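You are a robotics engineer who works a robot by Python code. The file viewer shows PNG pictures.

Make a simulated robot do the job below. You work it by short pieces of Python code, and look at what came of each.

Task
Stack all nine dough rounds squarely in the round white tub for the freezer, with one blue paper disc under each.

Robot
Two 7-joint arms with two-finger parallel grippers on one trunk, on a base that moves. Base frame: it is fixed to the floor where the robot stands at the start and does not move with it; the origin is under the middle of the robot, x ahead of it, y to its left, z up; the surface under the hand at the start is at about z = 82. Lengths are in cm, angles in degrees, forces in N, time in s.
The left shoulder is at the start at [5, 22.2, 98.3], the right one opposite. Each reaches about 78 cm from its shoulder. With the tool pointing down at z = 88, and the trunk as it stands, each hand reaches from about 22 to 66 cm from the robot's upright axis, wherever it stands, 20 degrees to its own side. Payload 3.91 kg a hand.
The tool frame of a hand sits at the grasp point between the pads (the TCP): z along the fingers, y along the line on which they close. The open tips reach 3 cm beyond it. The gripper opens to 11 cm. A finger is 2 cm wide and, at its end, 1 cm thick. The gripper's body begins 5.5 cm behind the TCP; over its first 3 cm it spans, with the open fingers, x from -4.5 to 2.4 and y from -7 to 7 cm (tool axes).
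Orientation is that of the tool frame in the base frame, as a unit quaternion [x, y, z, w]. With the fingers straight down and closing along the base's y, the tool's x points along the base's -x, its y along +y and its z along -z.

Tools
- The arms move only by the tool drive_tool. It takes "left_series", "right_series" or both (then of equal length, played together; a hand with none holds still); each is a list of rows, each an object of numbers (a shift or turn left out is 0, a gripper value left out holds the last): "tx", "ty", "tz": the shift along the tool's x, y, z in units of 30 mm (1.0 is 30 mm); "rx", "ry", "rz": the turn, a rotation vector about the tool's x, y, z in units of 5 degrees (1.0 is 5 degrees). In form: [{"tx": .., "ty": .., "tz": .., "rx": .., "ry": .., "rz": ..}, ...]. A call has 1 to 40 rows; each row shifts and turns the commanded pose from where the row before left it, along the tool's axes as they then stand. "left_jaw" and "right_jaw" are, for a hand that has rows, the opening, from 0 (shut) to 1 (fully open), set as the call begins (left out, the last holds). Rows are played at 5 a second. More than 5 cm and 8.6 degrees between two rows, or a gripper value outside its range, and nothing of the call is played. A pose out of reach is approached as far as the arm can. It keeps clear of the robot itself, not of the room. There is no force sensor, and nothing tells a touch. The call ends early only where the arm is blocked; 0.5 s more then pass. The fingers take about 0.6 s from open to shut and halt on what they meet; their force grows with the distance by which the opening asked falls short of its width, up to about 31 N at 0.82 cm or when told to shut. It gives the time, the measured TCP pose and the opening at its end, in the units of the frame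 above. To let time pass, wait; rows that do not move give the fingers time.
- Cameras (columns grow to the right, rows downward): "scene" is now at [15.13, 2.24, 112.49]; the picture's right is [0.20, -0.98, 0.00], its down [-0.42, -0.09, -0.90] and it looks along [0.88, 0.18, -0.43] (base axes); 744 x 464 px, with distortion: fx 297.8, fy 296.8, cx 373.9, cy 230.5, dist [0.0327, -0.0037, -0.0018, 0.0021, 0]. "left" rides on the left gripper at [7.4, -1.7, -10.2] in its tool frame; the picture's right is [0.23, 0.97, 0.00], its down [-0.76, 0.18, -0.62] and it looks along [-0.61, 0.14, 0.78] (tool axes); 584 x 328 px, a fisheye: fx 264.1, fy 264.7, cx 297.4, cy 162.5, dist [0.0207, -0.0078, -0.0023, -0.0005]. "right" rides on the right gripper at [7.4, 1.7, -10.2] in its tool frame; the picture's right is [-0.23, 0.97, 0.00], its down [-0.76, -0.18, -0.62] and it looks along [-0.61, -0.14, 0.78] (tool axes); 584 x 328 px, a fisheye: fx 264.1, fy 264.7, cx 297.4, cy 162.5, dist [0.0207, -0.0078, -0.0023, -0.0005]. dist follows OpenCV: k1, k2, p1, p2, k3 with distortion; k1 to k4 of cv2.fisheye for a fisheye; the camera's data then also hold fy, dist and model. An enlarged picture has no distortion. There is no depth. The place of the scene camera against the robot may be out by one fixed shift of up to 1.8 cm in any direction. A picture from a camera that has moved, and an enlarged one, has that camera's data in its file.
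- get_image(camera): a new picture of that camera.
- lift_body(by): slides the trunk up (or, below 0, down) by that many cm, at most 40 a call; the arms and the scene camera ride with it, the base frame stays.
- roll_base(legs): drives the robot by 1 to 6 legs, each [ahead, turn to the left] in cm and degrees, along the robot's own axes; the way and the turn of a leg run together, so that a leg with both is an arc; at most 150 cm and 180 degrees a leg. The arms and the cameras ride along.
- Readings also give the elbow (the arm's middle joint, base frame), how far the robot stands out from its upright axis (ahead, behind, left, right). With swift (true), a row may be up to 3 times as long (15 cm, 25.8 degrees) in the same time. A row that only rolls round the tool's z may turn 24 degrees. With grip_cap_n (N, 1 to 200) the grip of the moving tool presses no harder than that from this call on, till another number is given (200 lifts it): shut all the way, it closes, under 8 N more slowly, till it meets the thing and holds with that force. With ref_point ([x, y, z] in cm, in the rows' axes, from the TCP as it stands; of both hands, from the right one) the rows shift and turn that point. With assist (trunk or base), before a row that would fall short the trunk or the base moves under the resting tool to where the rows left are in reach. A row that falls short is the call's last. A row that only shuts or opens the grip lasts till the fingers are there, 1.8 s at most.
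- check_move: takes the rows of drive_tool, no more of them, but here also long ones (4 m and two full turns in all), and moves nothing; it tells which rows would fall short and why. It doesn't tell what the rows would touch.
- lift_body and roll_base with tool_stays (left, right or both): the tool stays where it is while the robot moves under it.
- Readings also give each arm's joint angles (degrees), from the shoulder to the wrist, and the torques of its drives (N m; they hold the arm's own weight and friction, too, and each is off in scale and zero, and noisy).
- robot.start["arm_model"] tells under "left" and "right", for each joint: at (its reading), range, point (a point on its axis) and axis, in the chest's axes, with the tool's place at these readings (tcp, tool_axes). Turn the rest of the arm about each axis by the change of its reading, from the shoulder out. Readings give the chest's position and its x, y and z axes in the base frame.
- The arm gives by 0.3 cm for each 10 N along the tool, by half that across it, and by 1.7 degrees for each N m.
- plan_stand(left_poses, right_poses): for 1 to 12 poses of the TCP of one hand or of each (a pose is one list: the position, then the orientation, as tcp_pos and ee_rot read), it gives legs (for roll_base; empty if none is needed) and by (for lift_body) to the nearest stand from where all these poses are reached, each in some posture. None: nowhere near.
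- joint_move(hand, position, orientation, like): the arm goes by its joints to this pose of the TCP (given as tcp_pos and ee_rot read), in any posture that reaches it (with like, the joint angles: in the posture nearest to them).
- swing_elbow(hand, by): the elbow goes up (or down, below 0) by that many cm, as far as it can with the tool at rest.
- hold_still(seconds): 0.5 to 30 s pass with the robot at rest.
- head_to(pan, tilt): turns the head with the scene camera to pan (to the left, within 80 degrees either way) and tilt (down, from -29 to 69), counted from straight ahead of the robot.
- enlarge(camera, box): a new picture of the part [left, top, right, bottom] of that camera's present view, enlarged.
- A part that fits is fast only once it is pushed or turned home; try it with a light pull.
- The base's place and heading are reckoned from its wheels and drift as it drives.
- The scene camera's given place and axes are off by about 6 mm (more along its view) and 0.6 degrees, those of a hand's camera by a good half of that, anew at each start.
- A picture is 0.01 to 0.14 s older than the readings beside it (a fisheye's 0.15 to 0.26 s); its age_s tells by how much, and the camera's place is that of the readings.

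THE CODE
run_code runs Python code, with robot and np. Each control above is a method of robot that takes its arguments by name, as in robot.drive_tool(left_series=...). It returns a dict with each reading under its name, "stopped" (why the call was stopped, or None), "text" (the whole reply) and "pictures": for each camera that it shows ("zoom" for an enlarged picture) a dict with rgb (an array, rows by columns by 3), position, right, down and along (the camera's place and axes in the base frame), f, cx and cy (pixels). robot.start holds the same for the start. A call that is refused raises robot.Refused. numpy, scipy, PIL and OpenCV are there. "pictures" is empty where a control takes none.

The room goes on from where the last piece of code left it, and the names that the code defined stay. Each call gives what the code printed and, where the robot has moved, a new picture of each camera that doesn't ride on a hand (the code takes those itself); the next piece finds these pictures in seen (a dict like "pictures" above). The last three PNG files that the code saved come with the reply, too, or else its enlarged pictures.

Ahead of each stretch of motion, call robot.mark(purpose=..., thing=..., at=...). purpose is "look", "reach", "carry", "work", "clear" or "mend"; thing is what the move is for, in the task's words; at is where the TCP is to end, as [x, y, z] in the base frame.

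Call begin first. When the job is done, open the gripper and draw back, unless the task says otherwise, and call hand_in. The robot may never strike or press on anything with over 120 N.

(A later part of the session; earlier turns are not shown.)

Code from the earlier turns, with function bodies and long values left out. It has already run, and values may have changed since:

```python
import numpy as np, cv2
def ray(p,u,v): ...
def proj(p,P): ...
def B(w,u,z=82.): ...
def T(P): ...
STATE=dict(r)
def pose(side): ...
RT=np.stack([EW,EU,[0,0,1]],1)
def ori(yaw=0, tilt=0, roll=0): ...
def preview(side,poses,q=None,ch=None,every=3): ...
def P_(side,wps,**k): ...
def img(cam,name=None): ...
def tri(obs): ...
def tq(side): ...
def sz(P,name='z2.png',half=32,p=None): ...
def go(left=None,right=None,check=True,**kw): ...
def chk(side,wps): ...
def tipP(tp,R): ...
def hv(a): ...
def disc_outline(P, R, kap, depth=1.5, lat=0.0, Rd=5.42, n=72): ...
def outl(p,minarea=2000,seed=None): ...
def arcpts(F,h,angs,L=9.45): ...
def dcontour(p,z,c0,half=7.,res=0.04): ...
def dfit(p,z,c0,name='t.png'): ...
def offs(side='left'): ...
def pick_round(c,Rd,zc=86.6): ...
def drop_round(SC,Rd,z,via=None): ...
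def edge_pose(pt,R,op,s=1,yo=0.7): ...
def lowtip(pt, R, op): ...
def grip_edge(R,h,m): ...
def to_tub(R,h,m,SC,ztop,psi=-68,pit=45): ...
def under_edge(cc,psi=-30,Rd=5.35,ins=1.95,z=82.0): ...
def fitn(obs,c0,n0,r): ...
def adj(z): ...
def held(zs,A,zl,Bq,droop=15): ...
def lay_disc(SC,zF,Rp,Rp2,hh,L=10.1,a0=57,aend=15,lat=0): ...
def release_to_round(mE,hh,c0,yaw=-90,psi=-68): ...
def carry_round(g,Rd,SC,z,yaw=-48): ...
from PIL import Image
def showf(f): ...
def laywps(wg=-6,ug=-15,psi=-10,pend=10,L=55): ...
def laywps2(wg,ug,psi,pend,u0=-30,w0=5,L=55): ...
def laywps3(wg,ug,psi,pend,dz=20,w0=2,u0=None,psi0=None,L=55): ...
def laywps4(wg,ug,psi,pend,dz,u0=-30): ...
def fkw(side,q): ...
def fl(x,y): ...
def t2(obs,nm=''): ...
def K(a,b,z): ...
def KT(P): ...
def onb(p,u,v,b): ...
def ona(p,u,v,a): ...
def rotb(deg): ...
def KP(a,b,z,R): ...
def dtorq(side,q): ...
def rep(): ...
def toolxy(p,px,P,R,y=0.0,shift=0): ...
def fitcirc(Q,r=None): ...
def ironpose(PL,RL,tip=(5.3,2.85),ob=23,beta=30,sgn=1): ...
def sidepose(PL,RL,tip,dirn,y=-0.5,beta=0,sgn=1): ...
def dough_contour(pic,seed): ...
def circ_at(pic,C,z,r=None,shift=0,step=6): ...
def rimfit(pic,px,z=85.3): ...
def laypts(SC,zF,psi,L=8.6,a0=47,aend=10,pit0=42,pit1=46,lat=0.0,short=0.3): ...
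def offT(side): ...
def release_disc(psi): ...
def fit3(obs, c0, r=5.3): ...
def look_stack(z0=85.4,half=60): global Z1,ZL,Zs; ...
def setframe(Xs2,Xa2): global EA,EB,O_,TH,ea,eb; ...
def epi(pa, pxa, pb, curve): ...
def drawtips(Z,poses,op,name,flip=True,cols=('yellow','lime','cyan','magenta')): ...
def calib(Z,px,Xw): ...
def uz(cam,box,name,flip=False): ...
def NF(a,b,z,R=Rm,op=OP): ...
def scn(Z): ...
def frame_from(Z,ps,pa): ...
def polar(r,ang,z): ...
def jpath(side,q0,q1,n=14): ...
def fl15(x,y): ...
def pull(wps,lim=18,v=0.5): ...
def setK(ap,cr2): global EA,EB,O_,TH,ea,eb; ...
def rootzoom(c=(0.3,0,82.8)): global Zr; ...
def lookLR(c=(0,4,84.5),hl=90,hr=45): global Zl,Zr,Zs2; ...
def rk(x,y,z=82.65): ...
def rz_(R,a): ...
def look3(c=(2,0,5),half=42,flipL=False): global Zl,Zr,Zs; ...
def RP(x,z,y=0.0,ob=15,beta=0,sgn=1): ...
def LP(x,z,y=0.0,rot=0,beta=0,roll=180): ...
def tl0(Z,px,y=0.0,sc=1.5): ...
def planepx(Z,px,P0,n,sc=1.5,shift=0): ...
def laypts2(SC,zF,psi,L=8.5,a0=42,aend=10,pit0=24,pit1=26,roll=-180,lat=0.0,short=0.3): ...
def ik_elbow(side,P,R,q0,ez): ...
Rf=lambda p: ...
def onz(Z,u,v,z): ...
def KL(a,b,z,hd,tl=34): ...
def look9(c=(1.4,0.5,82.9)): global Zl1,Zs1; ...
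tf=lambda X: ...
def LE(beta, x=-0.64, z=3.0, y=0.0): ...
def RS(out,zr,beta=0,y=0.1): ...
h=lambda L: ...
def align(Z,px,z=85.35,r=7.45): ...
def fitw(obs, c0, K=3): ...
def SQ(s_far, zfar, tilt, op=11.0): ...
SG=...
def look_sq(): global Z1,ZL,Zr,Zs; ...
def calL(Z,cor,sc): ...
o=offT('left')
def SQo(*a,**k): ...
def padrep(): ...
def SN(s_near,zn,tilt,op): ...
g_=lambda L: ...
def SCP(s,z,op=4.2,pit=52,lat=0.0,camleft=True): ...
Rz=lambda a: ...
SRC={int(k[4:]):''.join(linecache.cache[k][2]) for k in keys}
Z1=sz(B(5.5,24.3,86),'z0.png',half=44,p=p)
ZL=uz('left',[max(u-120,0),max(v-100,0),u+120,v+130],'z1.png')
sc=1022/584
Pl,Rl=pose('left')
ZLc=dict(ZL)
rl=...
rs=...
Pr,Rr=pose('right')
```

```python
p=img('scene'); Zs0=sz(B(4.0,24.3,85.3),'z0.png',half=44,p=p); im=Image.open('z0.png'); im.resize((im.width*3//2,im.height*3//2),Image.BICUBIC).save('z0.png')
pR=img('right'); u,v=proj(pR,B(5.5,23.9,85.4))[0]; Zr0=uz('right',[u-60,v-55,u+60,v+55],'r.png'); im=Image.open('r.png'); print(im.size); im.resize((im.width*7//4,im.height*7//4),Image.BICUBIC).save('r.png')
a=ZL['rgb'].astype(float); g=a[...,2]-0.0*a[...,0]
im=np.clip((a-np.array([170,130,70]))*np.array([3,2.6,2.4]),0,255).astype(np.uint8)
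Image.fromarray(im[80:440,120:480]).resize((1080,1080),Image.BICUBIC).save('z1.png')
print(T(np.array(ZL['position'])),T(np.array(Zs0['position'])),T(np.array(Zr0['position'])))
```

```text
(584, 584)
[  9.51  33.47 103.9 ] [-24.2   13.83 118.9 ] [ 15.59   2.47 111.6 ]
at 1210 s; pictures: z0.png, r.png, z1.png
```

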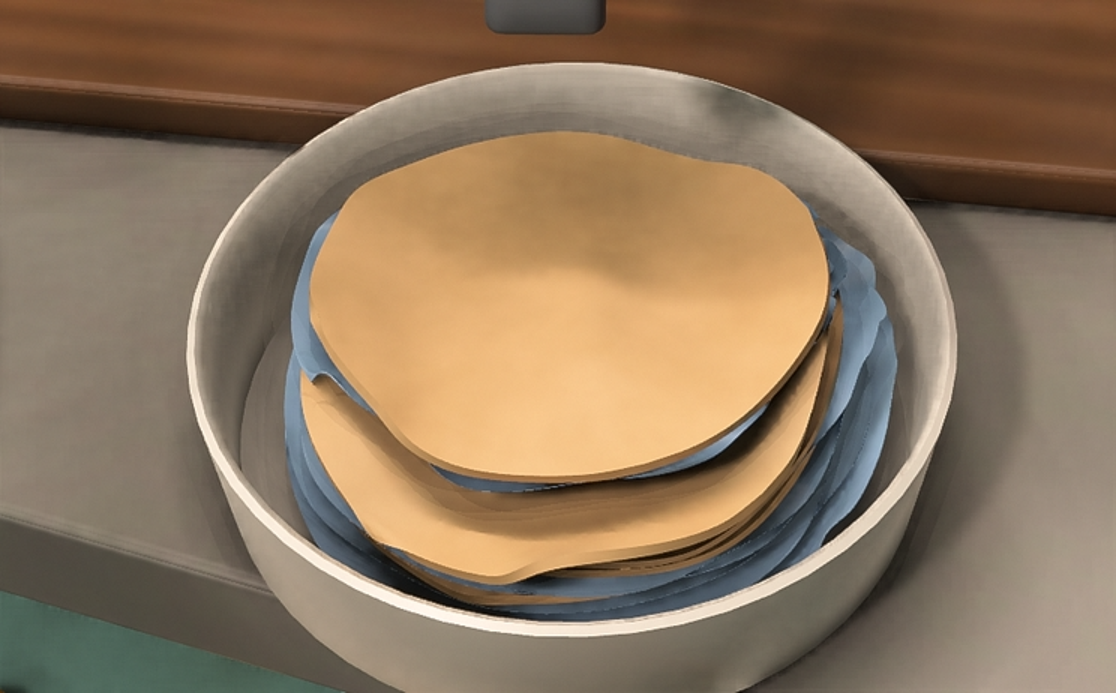

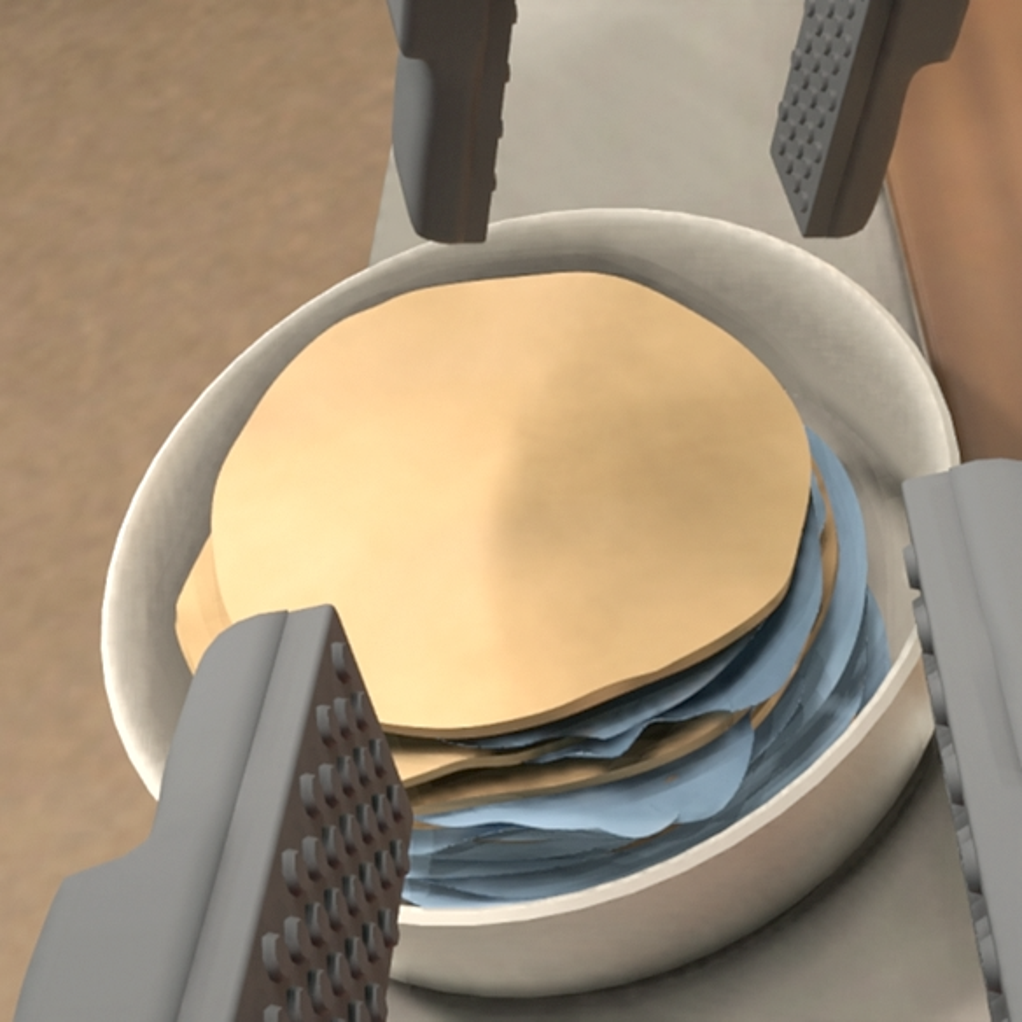

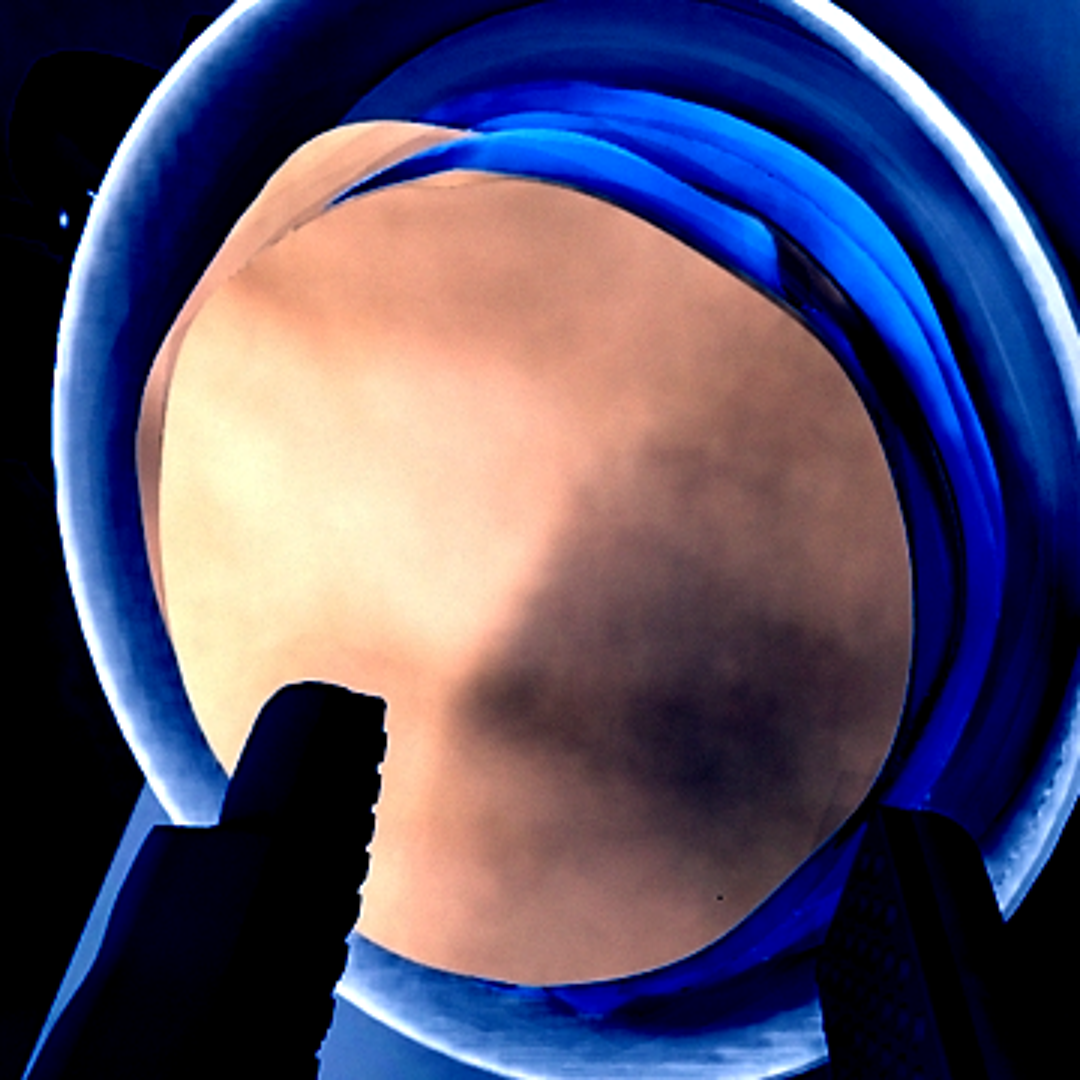

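```python
TC=np.array([5.68,23.89]); ax=TC.copy(); cc=np.array([5.68,23.89,7.35])
s15=lambda L:[(u/1.5,v/1.5) for u,v in L]
rs=s15([(187,352),(203,270),(250,195),(320,135),(420,87),(560,63),(680,74),(790,112),(880,180),(940,265),(957,350),(940,440),(880,527),(790,590),(690,624),(560,637),(450,624),(350,587),(260,523),(205,440)])
As=align(Zs0,rs,z=85.35,r=7.38); Al=align(ZLc,rl,z=85.35,r=7.38)
r74=lambda L:[(u/1.75,v/1.75) for u,v in L]
rr=r74([(101,650),(115,545),(175,432),(260,335),(370,265),(500,219),(620,208),(740,228),(850,280),(920,355),(955,440),(915,660),(850,745),(750,830),(640,890),(520,922),(420,925),(150,790),(115,725)])
Ar=align(Zr0,rr,z=85.35,r=7.38)
e3=lambda L:[(120+u/3,80+v/3) for u,v in L]
r8l=e3([(160,600),(148,545),(136,450),(146,385),(180,320),(225,245),(275,175),(310,143),(350,124),(400,121),(460,129)])
r8s=s15([(301,372),(303,410),(320,455),(345,500),(368,532),(400,549),(440,565),(480,575),(510,575),(540,563),(580,552),(630,545),(680,538),(720,520),(760,492),(795,445),(815,395),(830,325)])
r8r=r74([(210,538),(190,575),(177,605),(178,635),(190,668),(405,780),(450,765),(500,757),(560,742)])
def rayB(Z,u,v): return T(np.array(Z['position'])),RT.T@ray(Z,u,v)
def dens(px,n=12):
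    px=np.array(px,float); return np.vstack([px[i]+(px[i+1]-px[i])*t for i in range(len(px)-1) for t in np.arange(n)/n])
RS=[rayB(As,*p) for p in dens(r8s)]
def best(o,d,RS):
    out=[]
    for o2,d2 in RS:
        n=np.cross(d,d2); dist=abs((o2-o)@n)/np.linalg.norm(n)
        t=np.linalg.lstsq(np.c_[d,-d2],o2-o,rcond=None)[0][0]; X=o+t*d
        if 84.2<X[2]<87: out.append((dist,X))
    return min(out,key=lambda x:x[0]) if out else (9,np.zeros(3))
for nme,Z,px in (('L',Al,r8l),('R',Ar,r8r)):
    for p_ in px:
        dist,X=best(*rayB(Z,*p_),RS); d=X[:2]-TC; print(nme,np.round(p_),round(dist,2),'ang',round(np.degrees(np.arctan2(d[1],d[0]))%360),'r',round(np.hypot(*d),2),'z',X[2].round(2))
f8=fitw([(Ar,r8r),(Al,r8l),(As,r8s)],[4.8,23.6,85.6],K=3); print(f8[0][:4],f8[2])
for X in f8[1]: d=X[:2]-TC; print('ang',round(np.degrees(np.arctan2(d[1],d[0]))%360),'r',round(np.hypot(*d),2),'z',X[2])
```

```text
[ 1.08 -0.42 -0.27] 0.05
[0.02 0.04 0.13] 0.03
[ 0.41 -0.19 -0.05] 0.04
L [173. 280.] 0.02 ang 217 r 5.73 z 85.51
L [169. 262.] 0.02 ang 210 r 5.71 z 85.59
L [165. 230.] 0.02 ang 197 r 5.87 z 85.59
L [169. 208.] 0.01 ang 190 r 6.04 z 85.29
L [180. 187.] 0.01 ang 182 r 5.99 z 84.95
L [195. 162.] 0.02 ang 171 r 5.93 z 84.81
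L [212. 138.] 0.01 ang 159 r 5.91 z 84.93
L [223. 128.] 0.01 ang 150 r 5.8 z 85.35
L [237. 121.] 0.0 ang 138 r 5.58 z 86.44
L [253. 120.] 0.0 ang 137 r 5.56 z 85.57
L [273. 123.] 0.0 ang 129 r 5.36 z 85.59
R [120. 307.] 0.02 ang 173 r 5.91 z 84.83
R [109. 329.] 0.02 ang 182 r 6.0 z 84.96
R [101. 346.] 0.0 ang 190 r 6.0 z 85.28
R [102. 363.] 0.01 ang 200 r 5.85 z 85.71
R [109. 382.] 0.02 ang 208 r 5.8 z 85.68
R [231. 446.] 0.01 ang 258 r 5.09 z 85.64
R [257. 437.] 0.02 ang 268 r 4.99 z 86.02
R [286. 433.] 0.03 ang 277 r 4.9 z 86.02
R [320. 424.] 0.53 ang 288 r 4.55 z 85.57
[ 4.68 23.65 85.21  4.92] 0.07
ang 356 r 4.03 z 83.0
ang 34 r 3.91 z 83.3
ang 70 r 4.16 z 85.8
ang 102 r 4.71 z 87.0
ang 130 r 5.39 z 85.9
ang 157 r 5.85 z 84.8
ang 183 r 5.99 z 85.1
ang 207 r 5.84 z 85.6
ang 232 r 5.54 z 85.5
ang 259 r 5.18 z 85.8
ang 288 r 4.84 z 86.1
ang 321 r 4.41 z 84.8
at 1210 s; pictures: none, as the robot has not moved
```

```python
r9l=e3([(160,600),(160,480),(175,350),(235,275),(325,210),(400,178),(470,171),(560,183),(660,228),(760,290),(830,350),(885,440),(912,560),(908,700),(880,780),(820,850),(740,920),(660,968),(550,987),(450,975),(355,932),(230,775),(185,690)])
r9s=s15([(310,295),(318,255),(335,215),(362,185),(420,160),(490,140),(560,131),(620,137),(690,156),(760,170),(800,200),(822,240),(828,280),(815,330),(775,390),(720,437),(660,465),(560,478),(480,472),(430,455),(385,410),(335,355)])
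r9r=r74([(211,520),(220,470),(255,405),(310,340),(380,302),(450,283),(520,275),(580,271),(630,282),(700,315),(760,365),(800,420),(811,470),(803,540),(785,590),(740,625),(670,660),(600,690),(520,718),(450,728),(385,722),(228,620)])
f9=fitw([(Ar,r9r),(Al,r9l),(As,r9s)],[5.7,24,86.2],K=3); print(f9[0][:4],f9[2])
for X in f9[1]: d=X[:2]-TC; print('ang',round(np.degrees(np.arctan2(d[1],d[0]))%360),'r',round(np.hypot(*d),2),'z',X[2])
def pol(X): d=X[:2]-TC; return round(np.degrees(np.arctan2(d[1],d[0]))%360),round(np.hypot(*d),2),round(X[2],2)
for nme,p_ in (('disc9',(757,500)),('disc9',(752,440)),('r7',(772,470)),('r7',(768,520)),('disc low',(795,470)),('disc low',(785,400)),('disc9',(725,375)),('r7',(745,375))):
    print(nme,[pol(onz(Al,p_[0]/sc,p_[1]/sc,z)) for z in (85.3,84.8,84.0)])
Rq=ori(-58,0); e18=hv(32)[:2]
pth=P_('left',[SQ(5.35,87.0,6,op=11),SQ(5.3,85.3,6,op=11),SQ(5.08,85.2,0,op=11)],v=2); preview('left',pth); print(chk('left',pth))
print(offT('left'))
```

```text
[ 5.75 24.   86.28  4.95] 0.07
ang 1 r 5.02 z 85.4
ang 31 r 5.13 z 85.4
ang 60 r 5.08 z 85.8
ang 90 r 5.01 z 86.2
ang 119 r 4.92 z 86.6
ang 148 r 4.93 z 86.7
ang 179 r 4.88 z 86.6
ang 209 r 4.9 z 86.5
ang 240 r 4.82 z 86.6
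ang 270 r 4.79 z 86.9
ang 302 r 4.8 z 86.7
ang 331 r 4.94 z 86.0
disc9 [(38, np.float64(5.31), np.float64(85.3)), (37, np.float64(5.21), np.float64(84.8)), (34, np.float64(5.06), np.float64(84.0))]
disc9 [(51, np.float64(5.32), np.float64(85.3)), (50, np.float64(5.19), np.float64(84.8)), (49, np.float64(4.99), np.float64(84.0))]
r7 [(44, np.float64(5.63), np.float64(85.3)), (43, np.float64(5.53), np.float64(84.8)), (41, np.float64(5.36), np.float64(84.0))]
r7 [(34, np.float64(5.56), np.float64(85.3)), (32, np.float64(5.48), np.float64(84.8)), (30, np.float64(5.35), np.float64(84.0))]
disc low [(44, np.float64(6.08), np.float64(85.3)), (43, np.float64(5.99), np.float64(84.8)), (41, np.float64(5.84), np.float64(84.0))]
disc low [(56, np.float64(6.11), np.float64(85.3)), (56, np.float64(6.0), np.float64(84.8)), (55, np.float64(5.82), np.float64(84.0))]
disc9 [(65, np.float64(5.21), np.float64(85.3)), (65, np.float64(5.07), np.float64(84.8)), (65, np.float64(4.85), np.float64(84.0))]
r7 [(63, np.float64(5.56), np.float64(85.3)), (63, np.float64(5.43), np.float64(84.8)), (63, np.float64(5.22), np.float64(84.0))]
0 [ 9.4 25.6 93.4] [  81.   28.  -68.   74.   97. -114.  -20.] 0.0 elbow [ -6.  45. 104.]
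3 [ 6.4 24.2 90.5] [  77.   34.  -69.   95.   88. -105.   -0.] 0.0 elbow [ -8.  48. 103.]
6 [ 5.3 23.7 88.2] [  75.   35.  -72.  104.   80. -101.    7.] 0.0 elbow [ -8.  49. 102.]
every row is in reach
[-0.01  0.01  0.  ]
at 1210 s; pictures: scene
```

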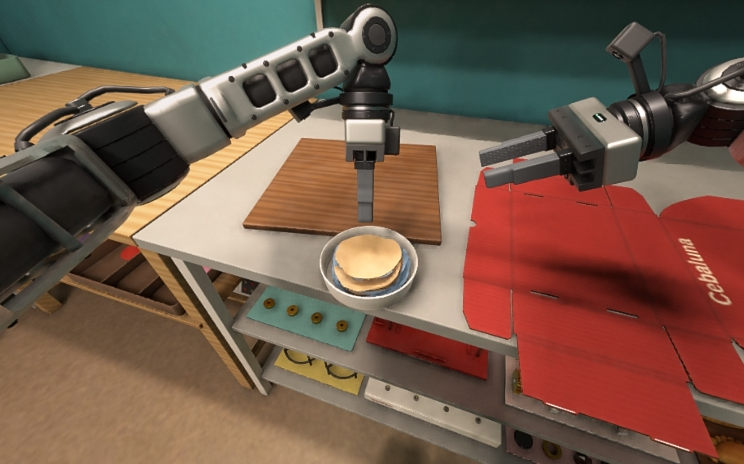

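```python
robot.mark(purpose='mend',thing='dough round (square the eighth)',at=SQ(5.1,85.2,0,op=11)[0].tolist())
go(left=P_('left',[SQ(5.35,88.0,7,op=11),SQ(5.35,86.0,7,op=11)],v=1.6,va=6,blend=1.0),lj=11,quiet=True)
def look2():
    global Zs0,ZL,Zr0,ZLc,Pl,Rl
    Pl,Rl=pose('left')
    p=img('scene'); Zs0=sz(B(4.0,24.3,85.3),'z0.png',half=44,p=p); im=Image.open('z0.png'); im.resize((im.width*3//2,im.height*3//2),Image.BICUBIC).save('z0.png')
    pR=img('right'); u,v=proj(pR,B(5.5,23.9,85.4))[0]; Zr0=uz('right',[u-60,v-55,u+60,v+55],'r.png'); im=Image.open('r.png'); im.resize((im.width*7//4,im.height*7//4),Image.BICUBIC).save('r.png')
    L=img('left'); u,v=proj(L,B(5.6,23.9,85.5))[0]; ZL=uz('left',[max(u-150,0),max(v-120,0),u+150,v+110],'z1.png'); Image.open('z1.png').resize((1022,1022),Image.BICUBIC).save('z1.png')
    ZLc=dict(ZL); ZLc['position']=np.array(ZL['position'])+Rl@np.array([-0.1,0.28,0.17])
T0l=tq('left'); padrep(); look2()
```

```text
pad 5.48 0.04 86.18
pad -5.44 0.04 87.48
[0.07 0.11 0.16] [0. 0. 0.]
at 1213 s; pictures: scene, z0.png, r.png, z1.png
```

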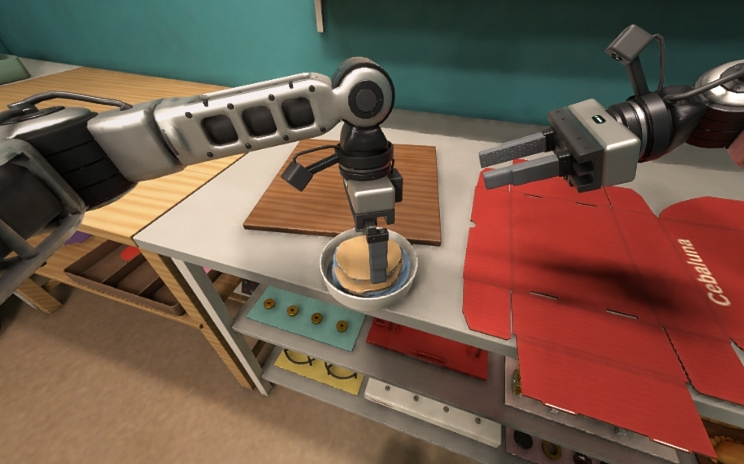

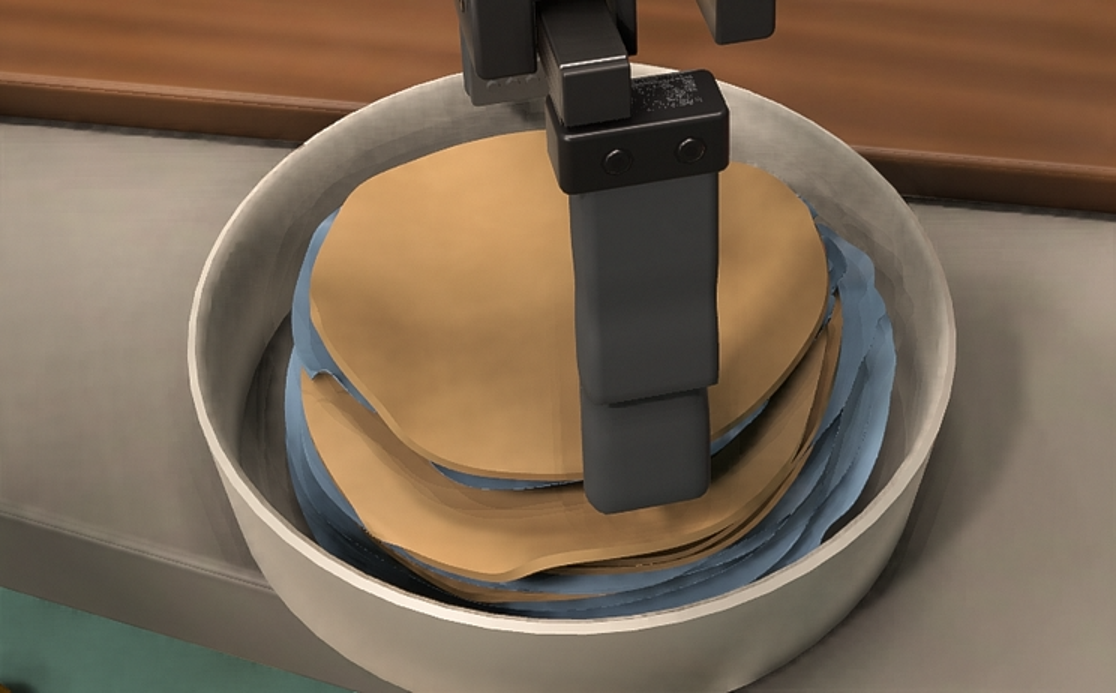

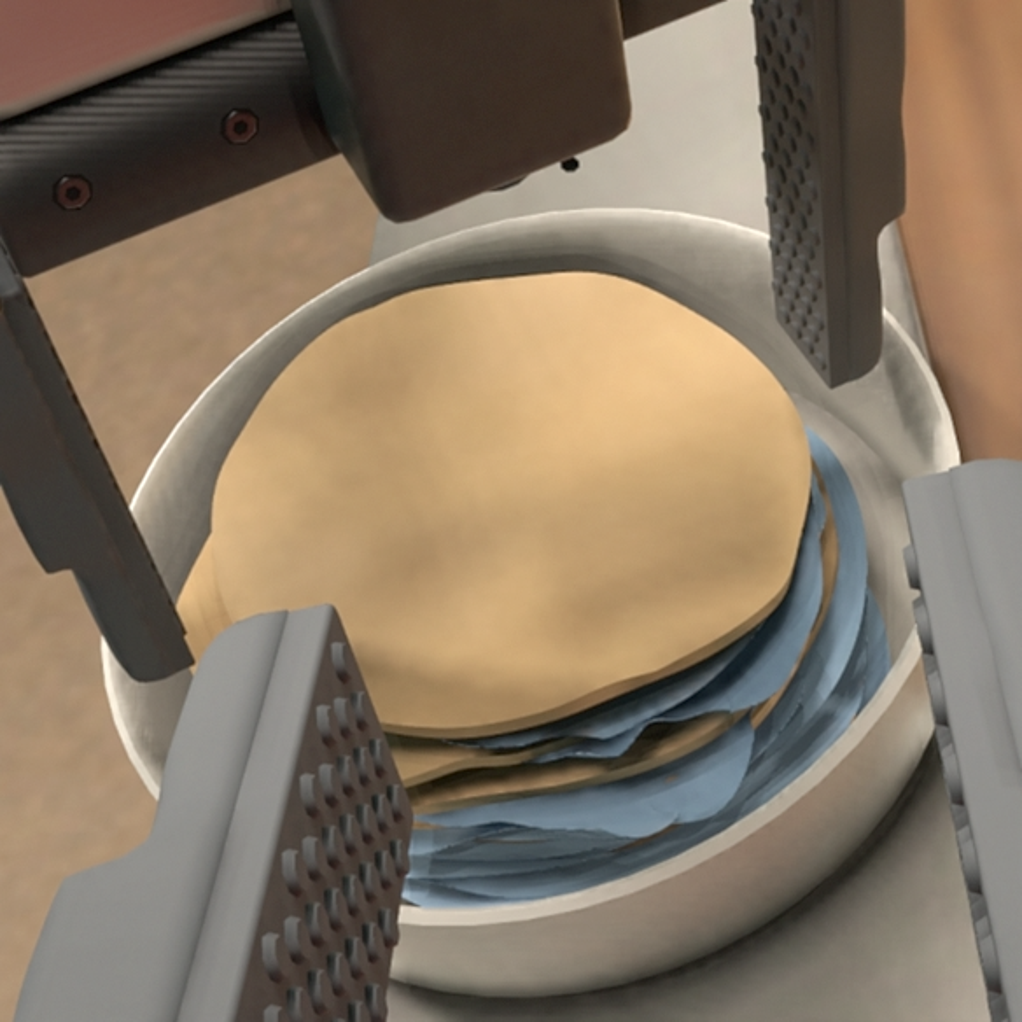

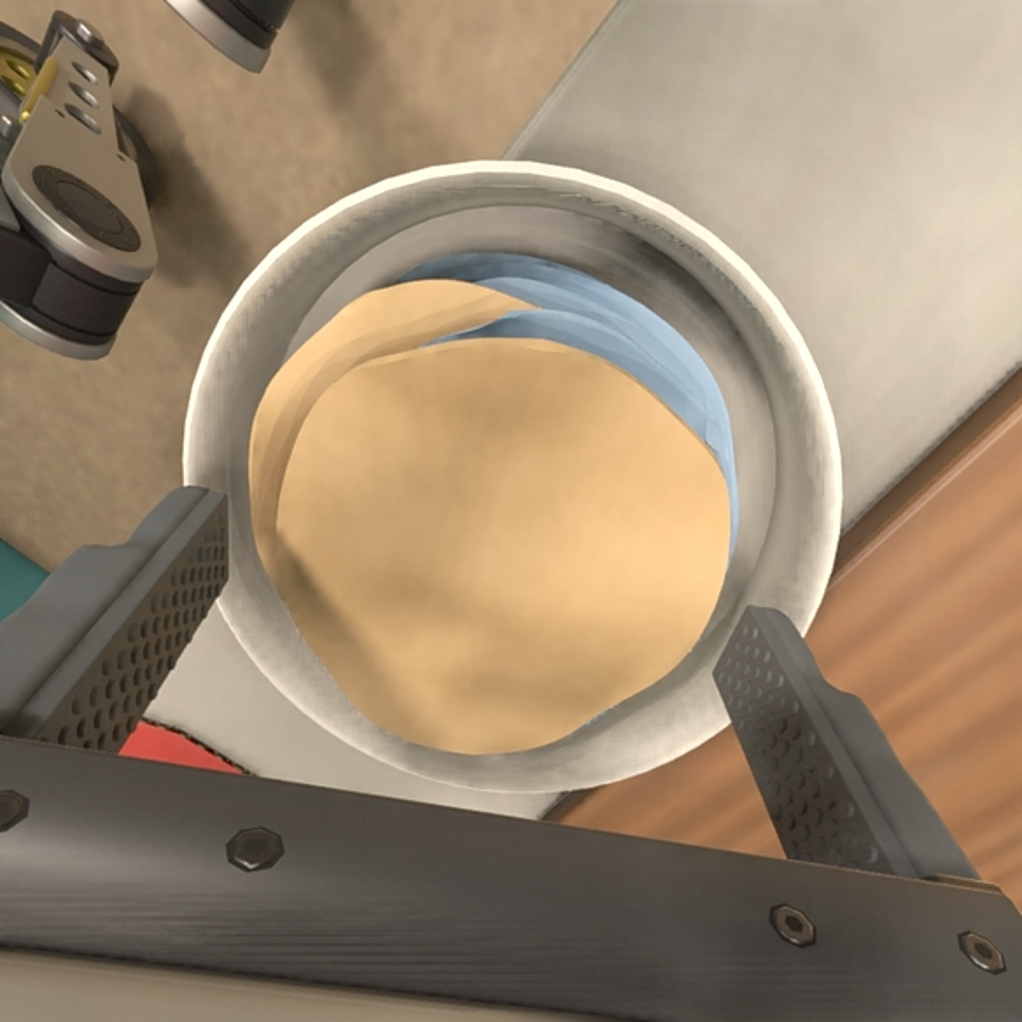

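```python
rl2=r74([(183,455),(200,360),(245,278),(320,210),(410,170),(510,160),(600,176),(690,217),(770,290),(825,380),(843,480),(835,560),(808,630),(720,735),(640,775),(540,792),(440,780),(350,743),(270,678),(222,610)])
for z,r in ((85.35,7.38),): Al=align(ZLc,rl2,z=z,r=r)
for z in (85.1,85.35,85.6): print(z,fitcirc(np.array([onz(ZLc,u,v,z)[:2] for u,v in rl2]))[0])
Ar2=dict(Zr0); Ar2['position']=Ar['position']
def sl(X): d=X[:2]-TC; return np.round([d@e18,d@np.array([-e18[1],e18[0]]),X[2]],2)
for nme,pl_,pr_,(x,y) in (('near',(228,577),(193,665),(-1,-5.5)),('far',(714,671),(833,389),(-1,5.5)),('far+',(748,606),(778,320),(1,5.5))):
    X,e=tri([(Al,*r74([pl_])[0]),(Ar2,*r74([pr_])[0])]); print(nme,sl(T(X)),e,'kin',sl(T(Pl+Rl@np.array([x,y,3.0]))))
rin=r74([(198,455),(213,365),(256,288),(327,222),(413,182),(510,171),(597,187),(684,228),(761,297),(812,385),(830,480)])
print('inner',np.round([np.linalg.norm(onz(Al,u,v,85.35)[:2]-TC) for u,v in rin],2))
for p_ in ((250,500),(255,545),(275,590),(300,632),(325,668)): print([sl(onz(Al,*r74([p_])[0],z)) for z in (85.3,85.6)])
```

```text
[-0.03  0.05  0.13] 0.03
85.1 [ 5.74 23.79  7.44]
85.35 [ 5.68 23.9   7.31]
85.6 [ 5.61 24.01  7.18]
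near [-5.55 -1.02 87.25] [[0.4, 0.1], [-0.6, 0.1]] kin [-5.44 -0.96 87.48]
far [ 5.6  -0.98 85.91] [[0.4, 0.2], [-0.5, 0.4]] kin [ 5.48 -0.96 86.19]
far+ [ 5.56  0.88 85.96] [[0.3, 0.1], [-0.4, 0.3]] kin [ 5.48  1.04 86.18]
inner [7.07 7.16 7.17 7.2  7.22 7.22 7.2  7.18 7.18 7.17 7.12]
[array([-5.89, -0.12, 85.3 ]), array([-5.77,  0.03, 85.6 ])]
[array([-5.76, -1.23, 85.3 ]), array([-5.64, -1.06, 85.6 ])]
[array([-5.24, -2.33, 85.3 ]), array([-5.13, -2.14, 85.6 ])]
[array([-4.55, -3.4 , 85.3 ]), array([-4.46, -3.18, 85.6 ])]
[array([-3.82, -4.35, 85.3 ]), array([-3.74, -4.1 , 85.6 ])]
at 1213 s; pictures: none, as the robot has not moved
```

```python
go(left=P_('left',[SQ(5.3,85.2,7,op=11),SQ(4.98,85.2,4.0,op=11)],v=0.35,va=1.5,blend=0.1),quiet=True)
padrep(); look2()
```

```text
pad 5.19 0.02 85.26
pad -5.79 0.05 86.03
[0.15 0.16 0.06] [ 0.8 -0.3  1.9]
at 1214 s; pictures: scene, z0.png, r.png, z1.png
```

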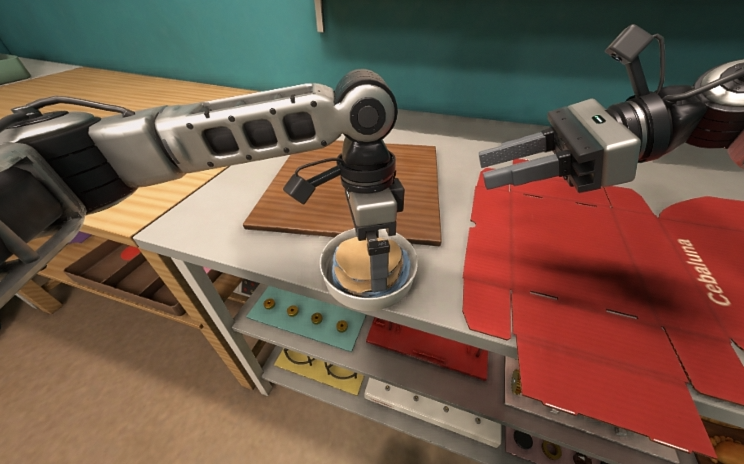

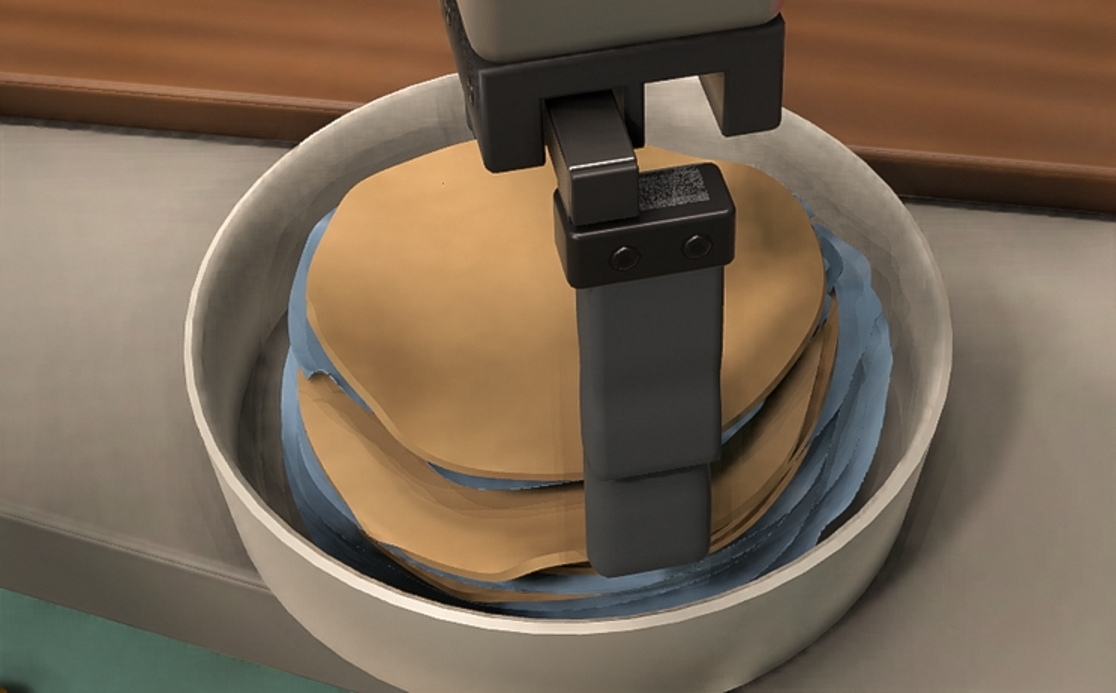

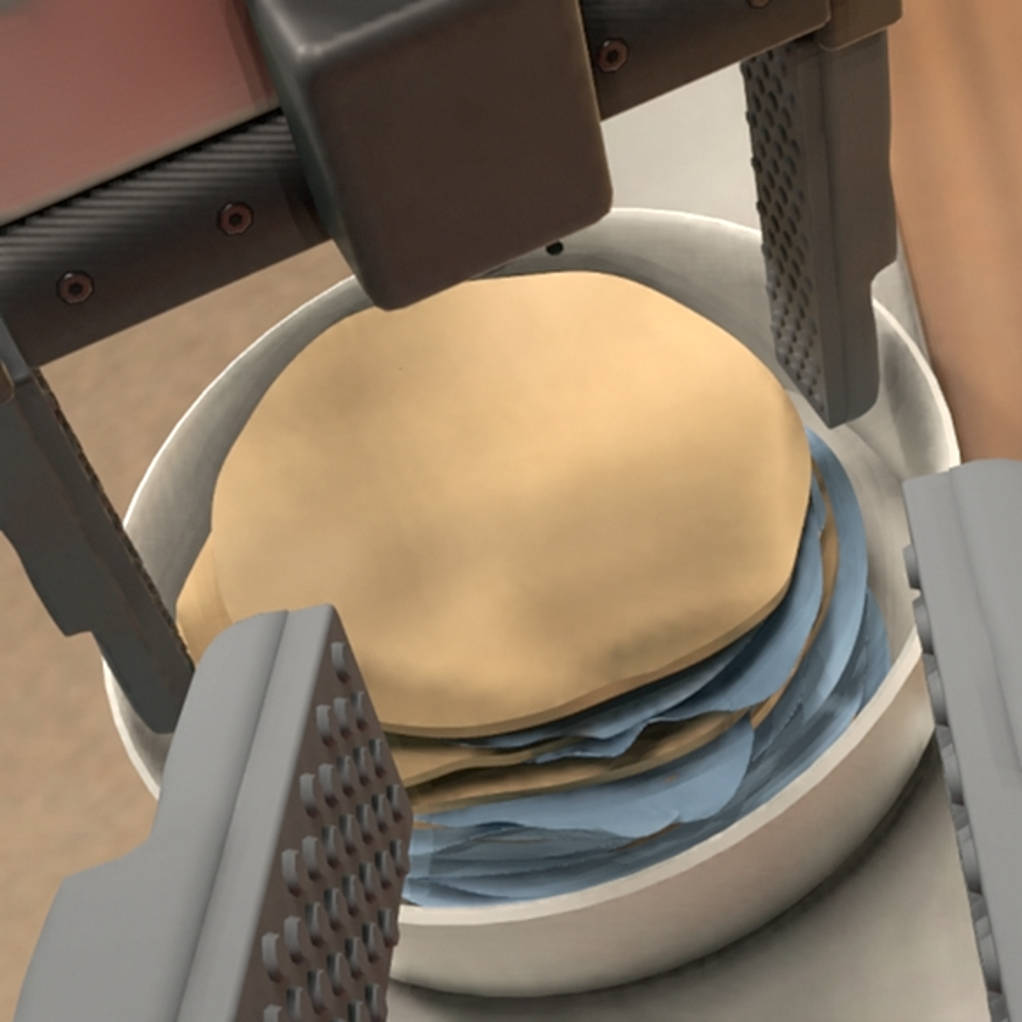

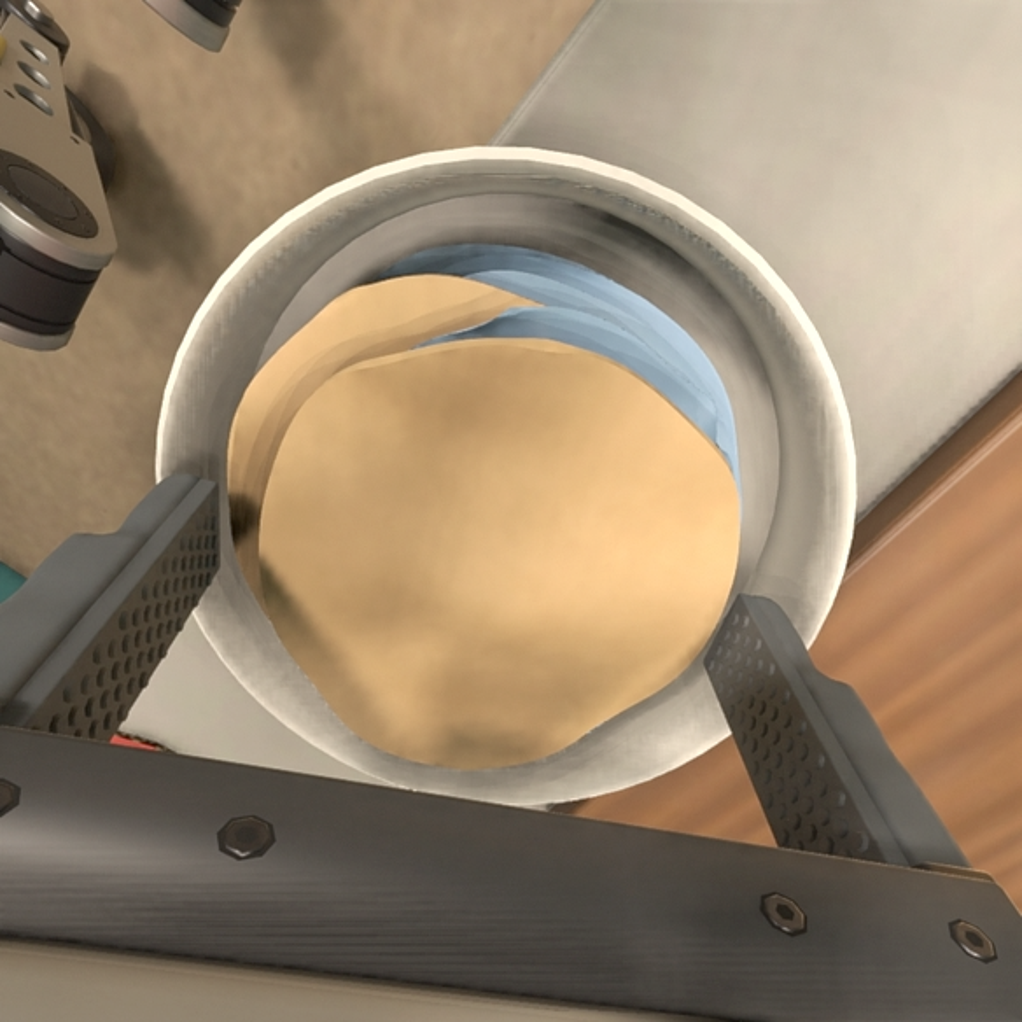

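```python
go(left=P_('left',[SQ(4.92,85.2,0.3,op=11)],v=0.2,va=1.2),quiet=True)
padrep(); look2()
```

```text
pad 5.13 -0.01 85.34
pad -5.87 0.03 85.46
[0.18 0.14 0.17] [ 0.1 -0.5  4.6]
at 1215 s; pictures: scene, z0.png, r.png, z1.png
```

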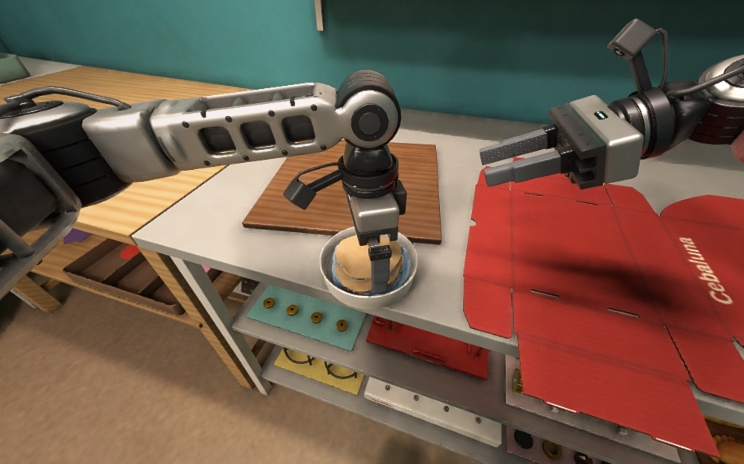

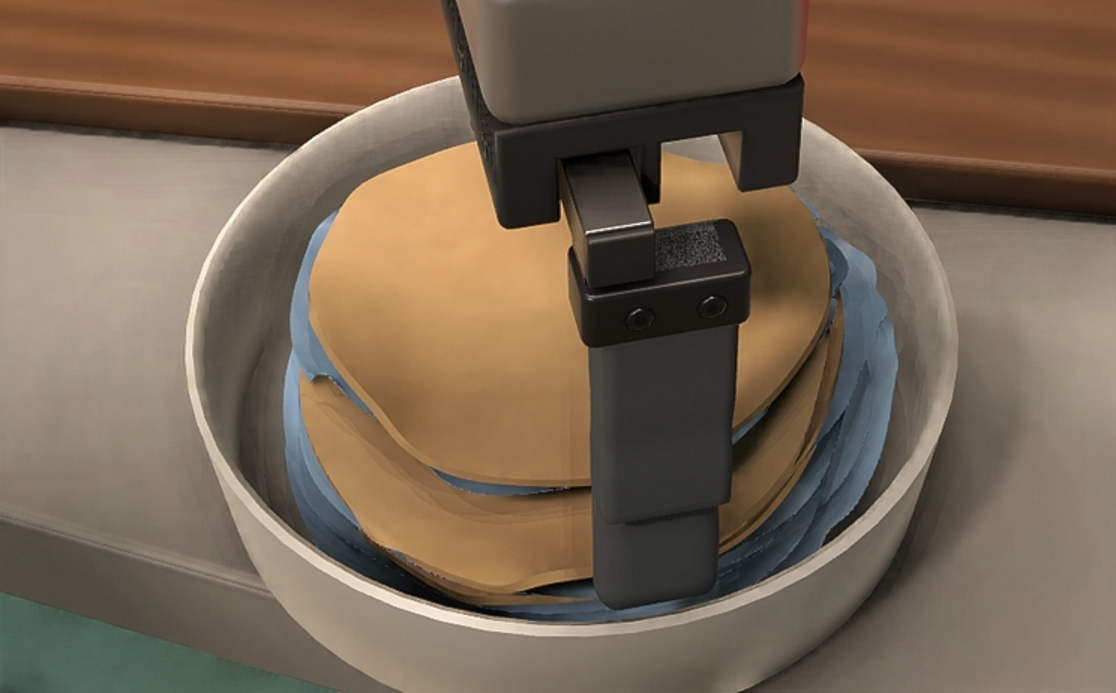

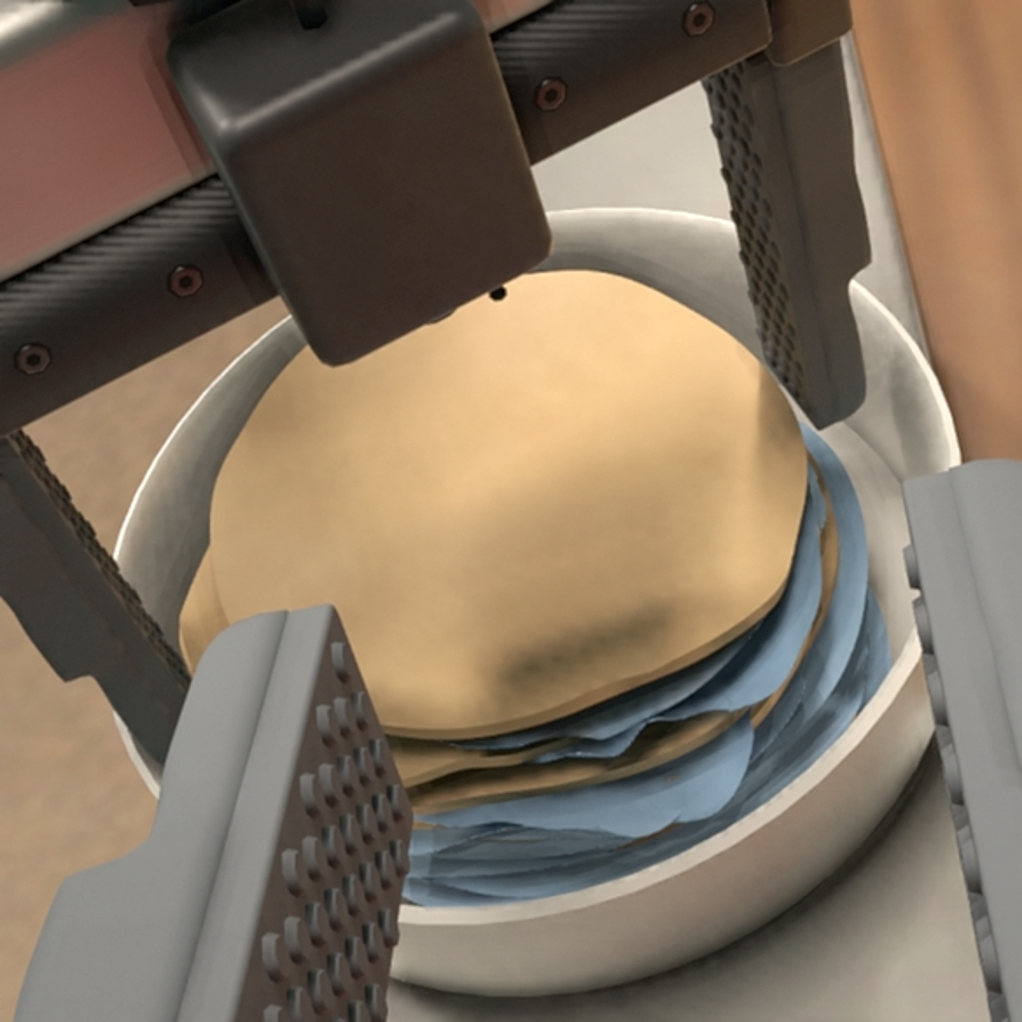

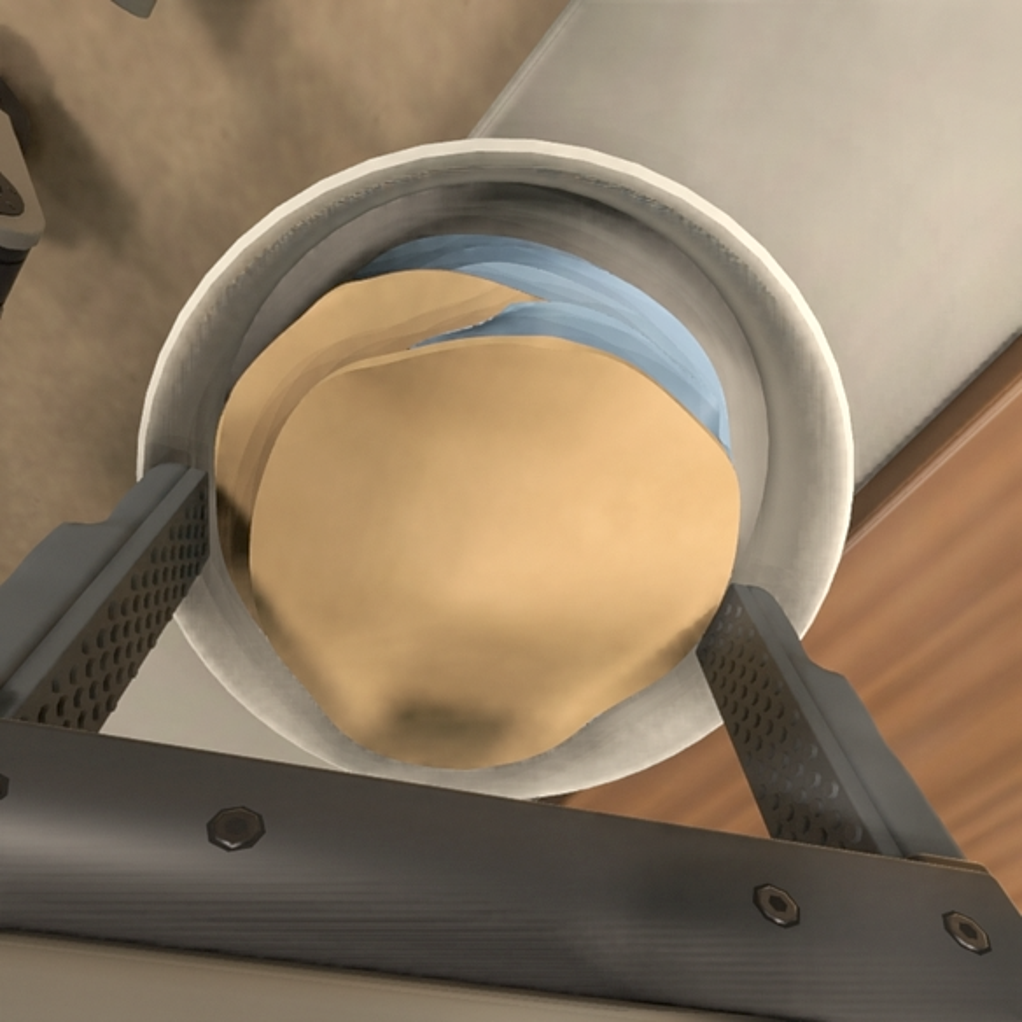

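```python
go(left=P_('left',[SQ(4.72,85.15,0.3,op=11)],v=0.15,va=1.2),quiet=True)
padrep(); look2()
```

```text
pad 4.88 0.04 85.37
pad -6.07 0.07 85.51
[0.14 0.17 0.26] [1.  1.3 4.1]
at 1216 s; pictures: scene, z0.png, r.png, z1.png
```

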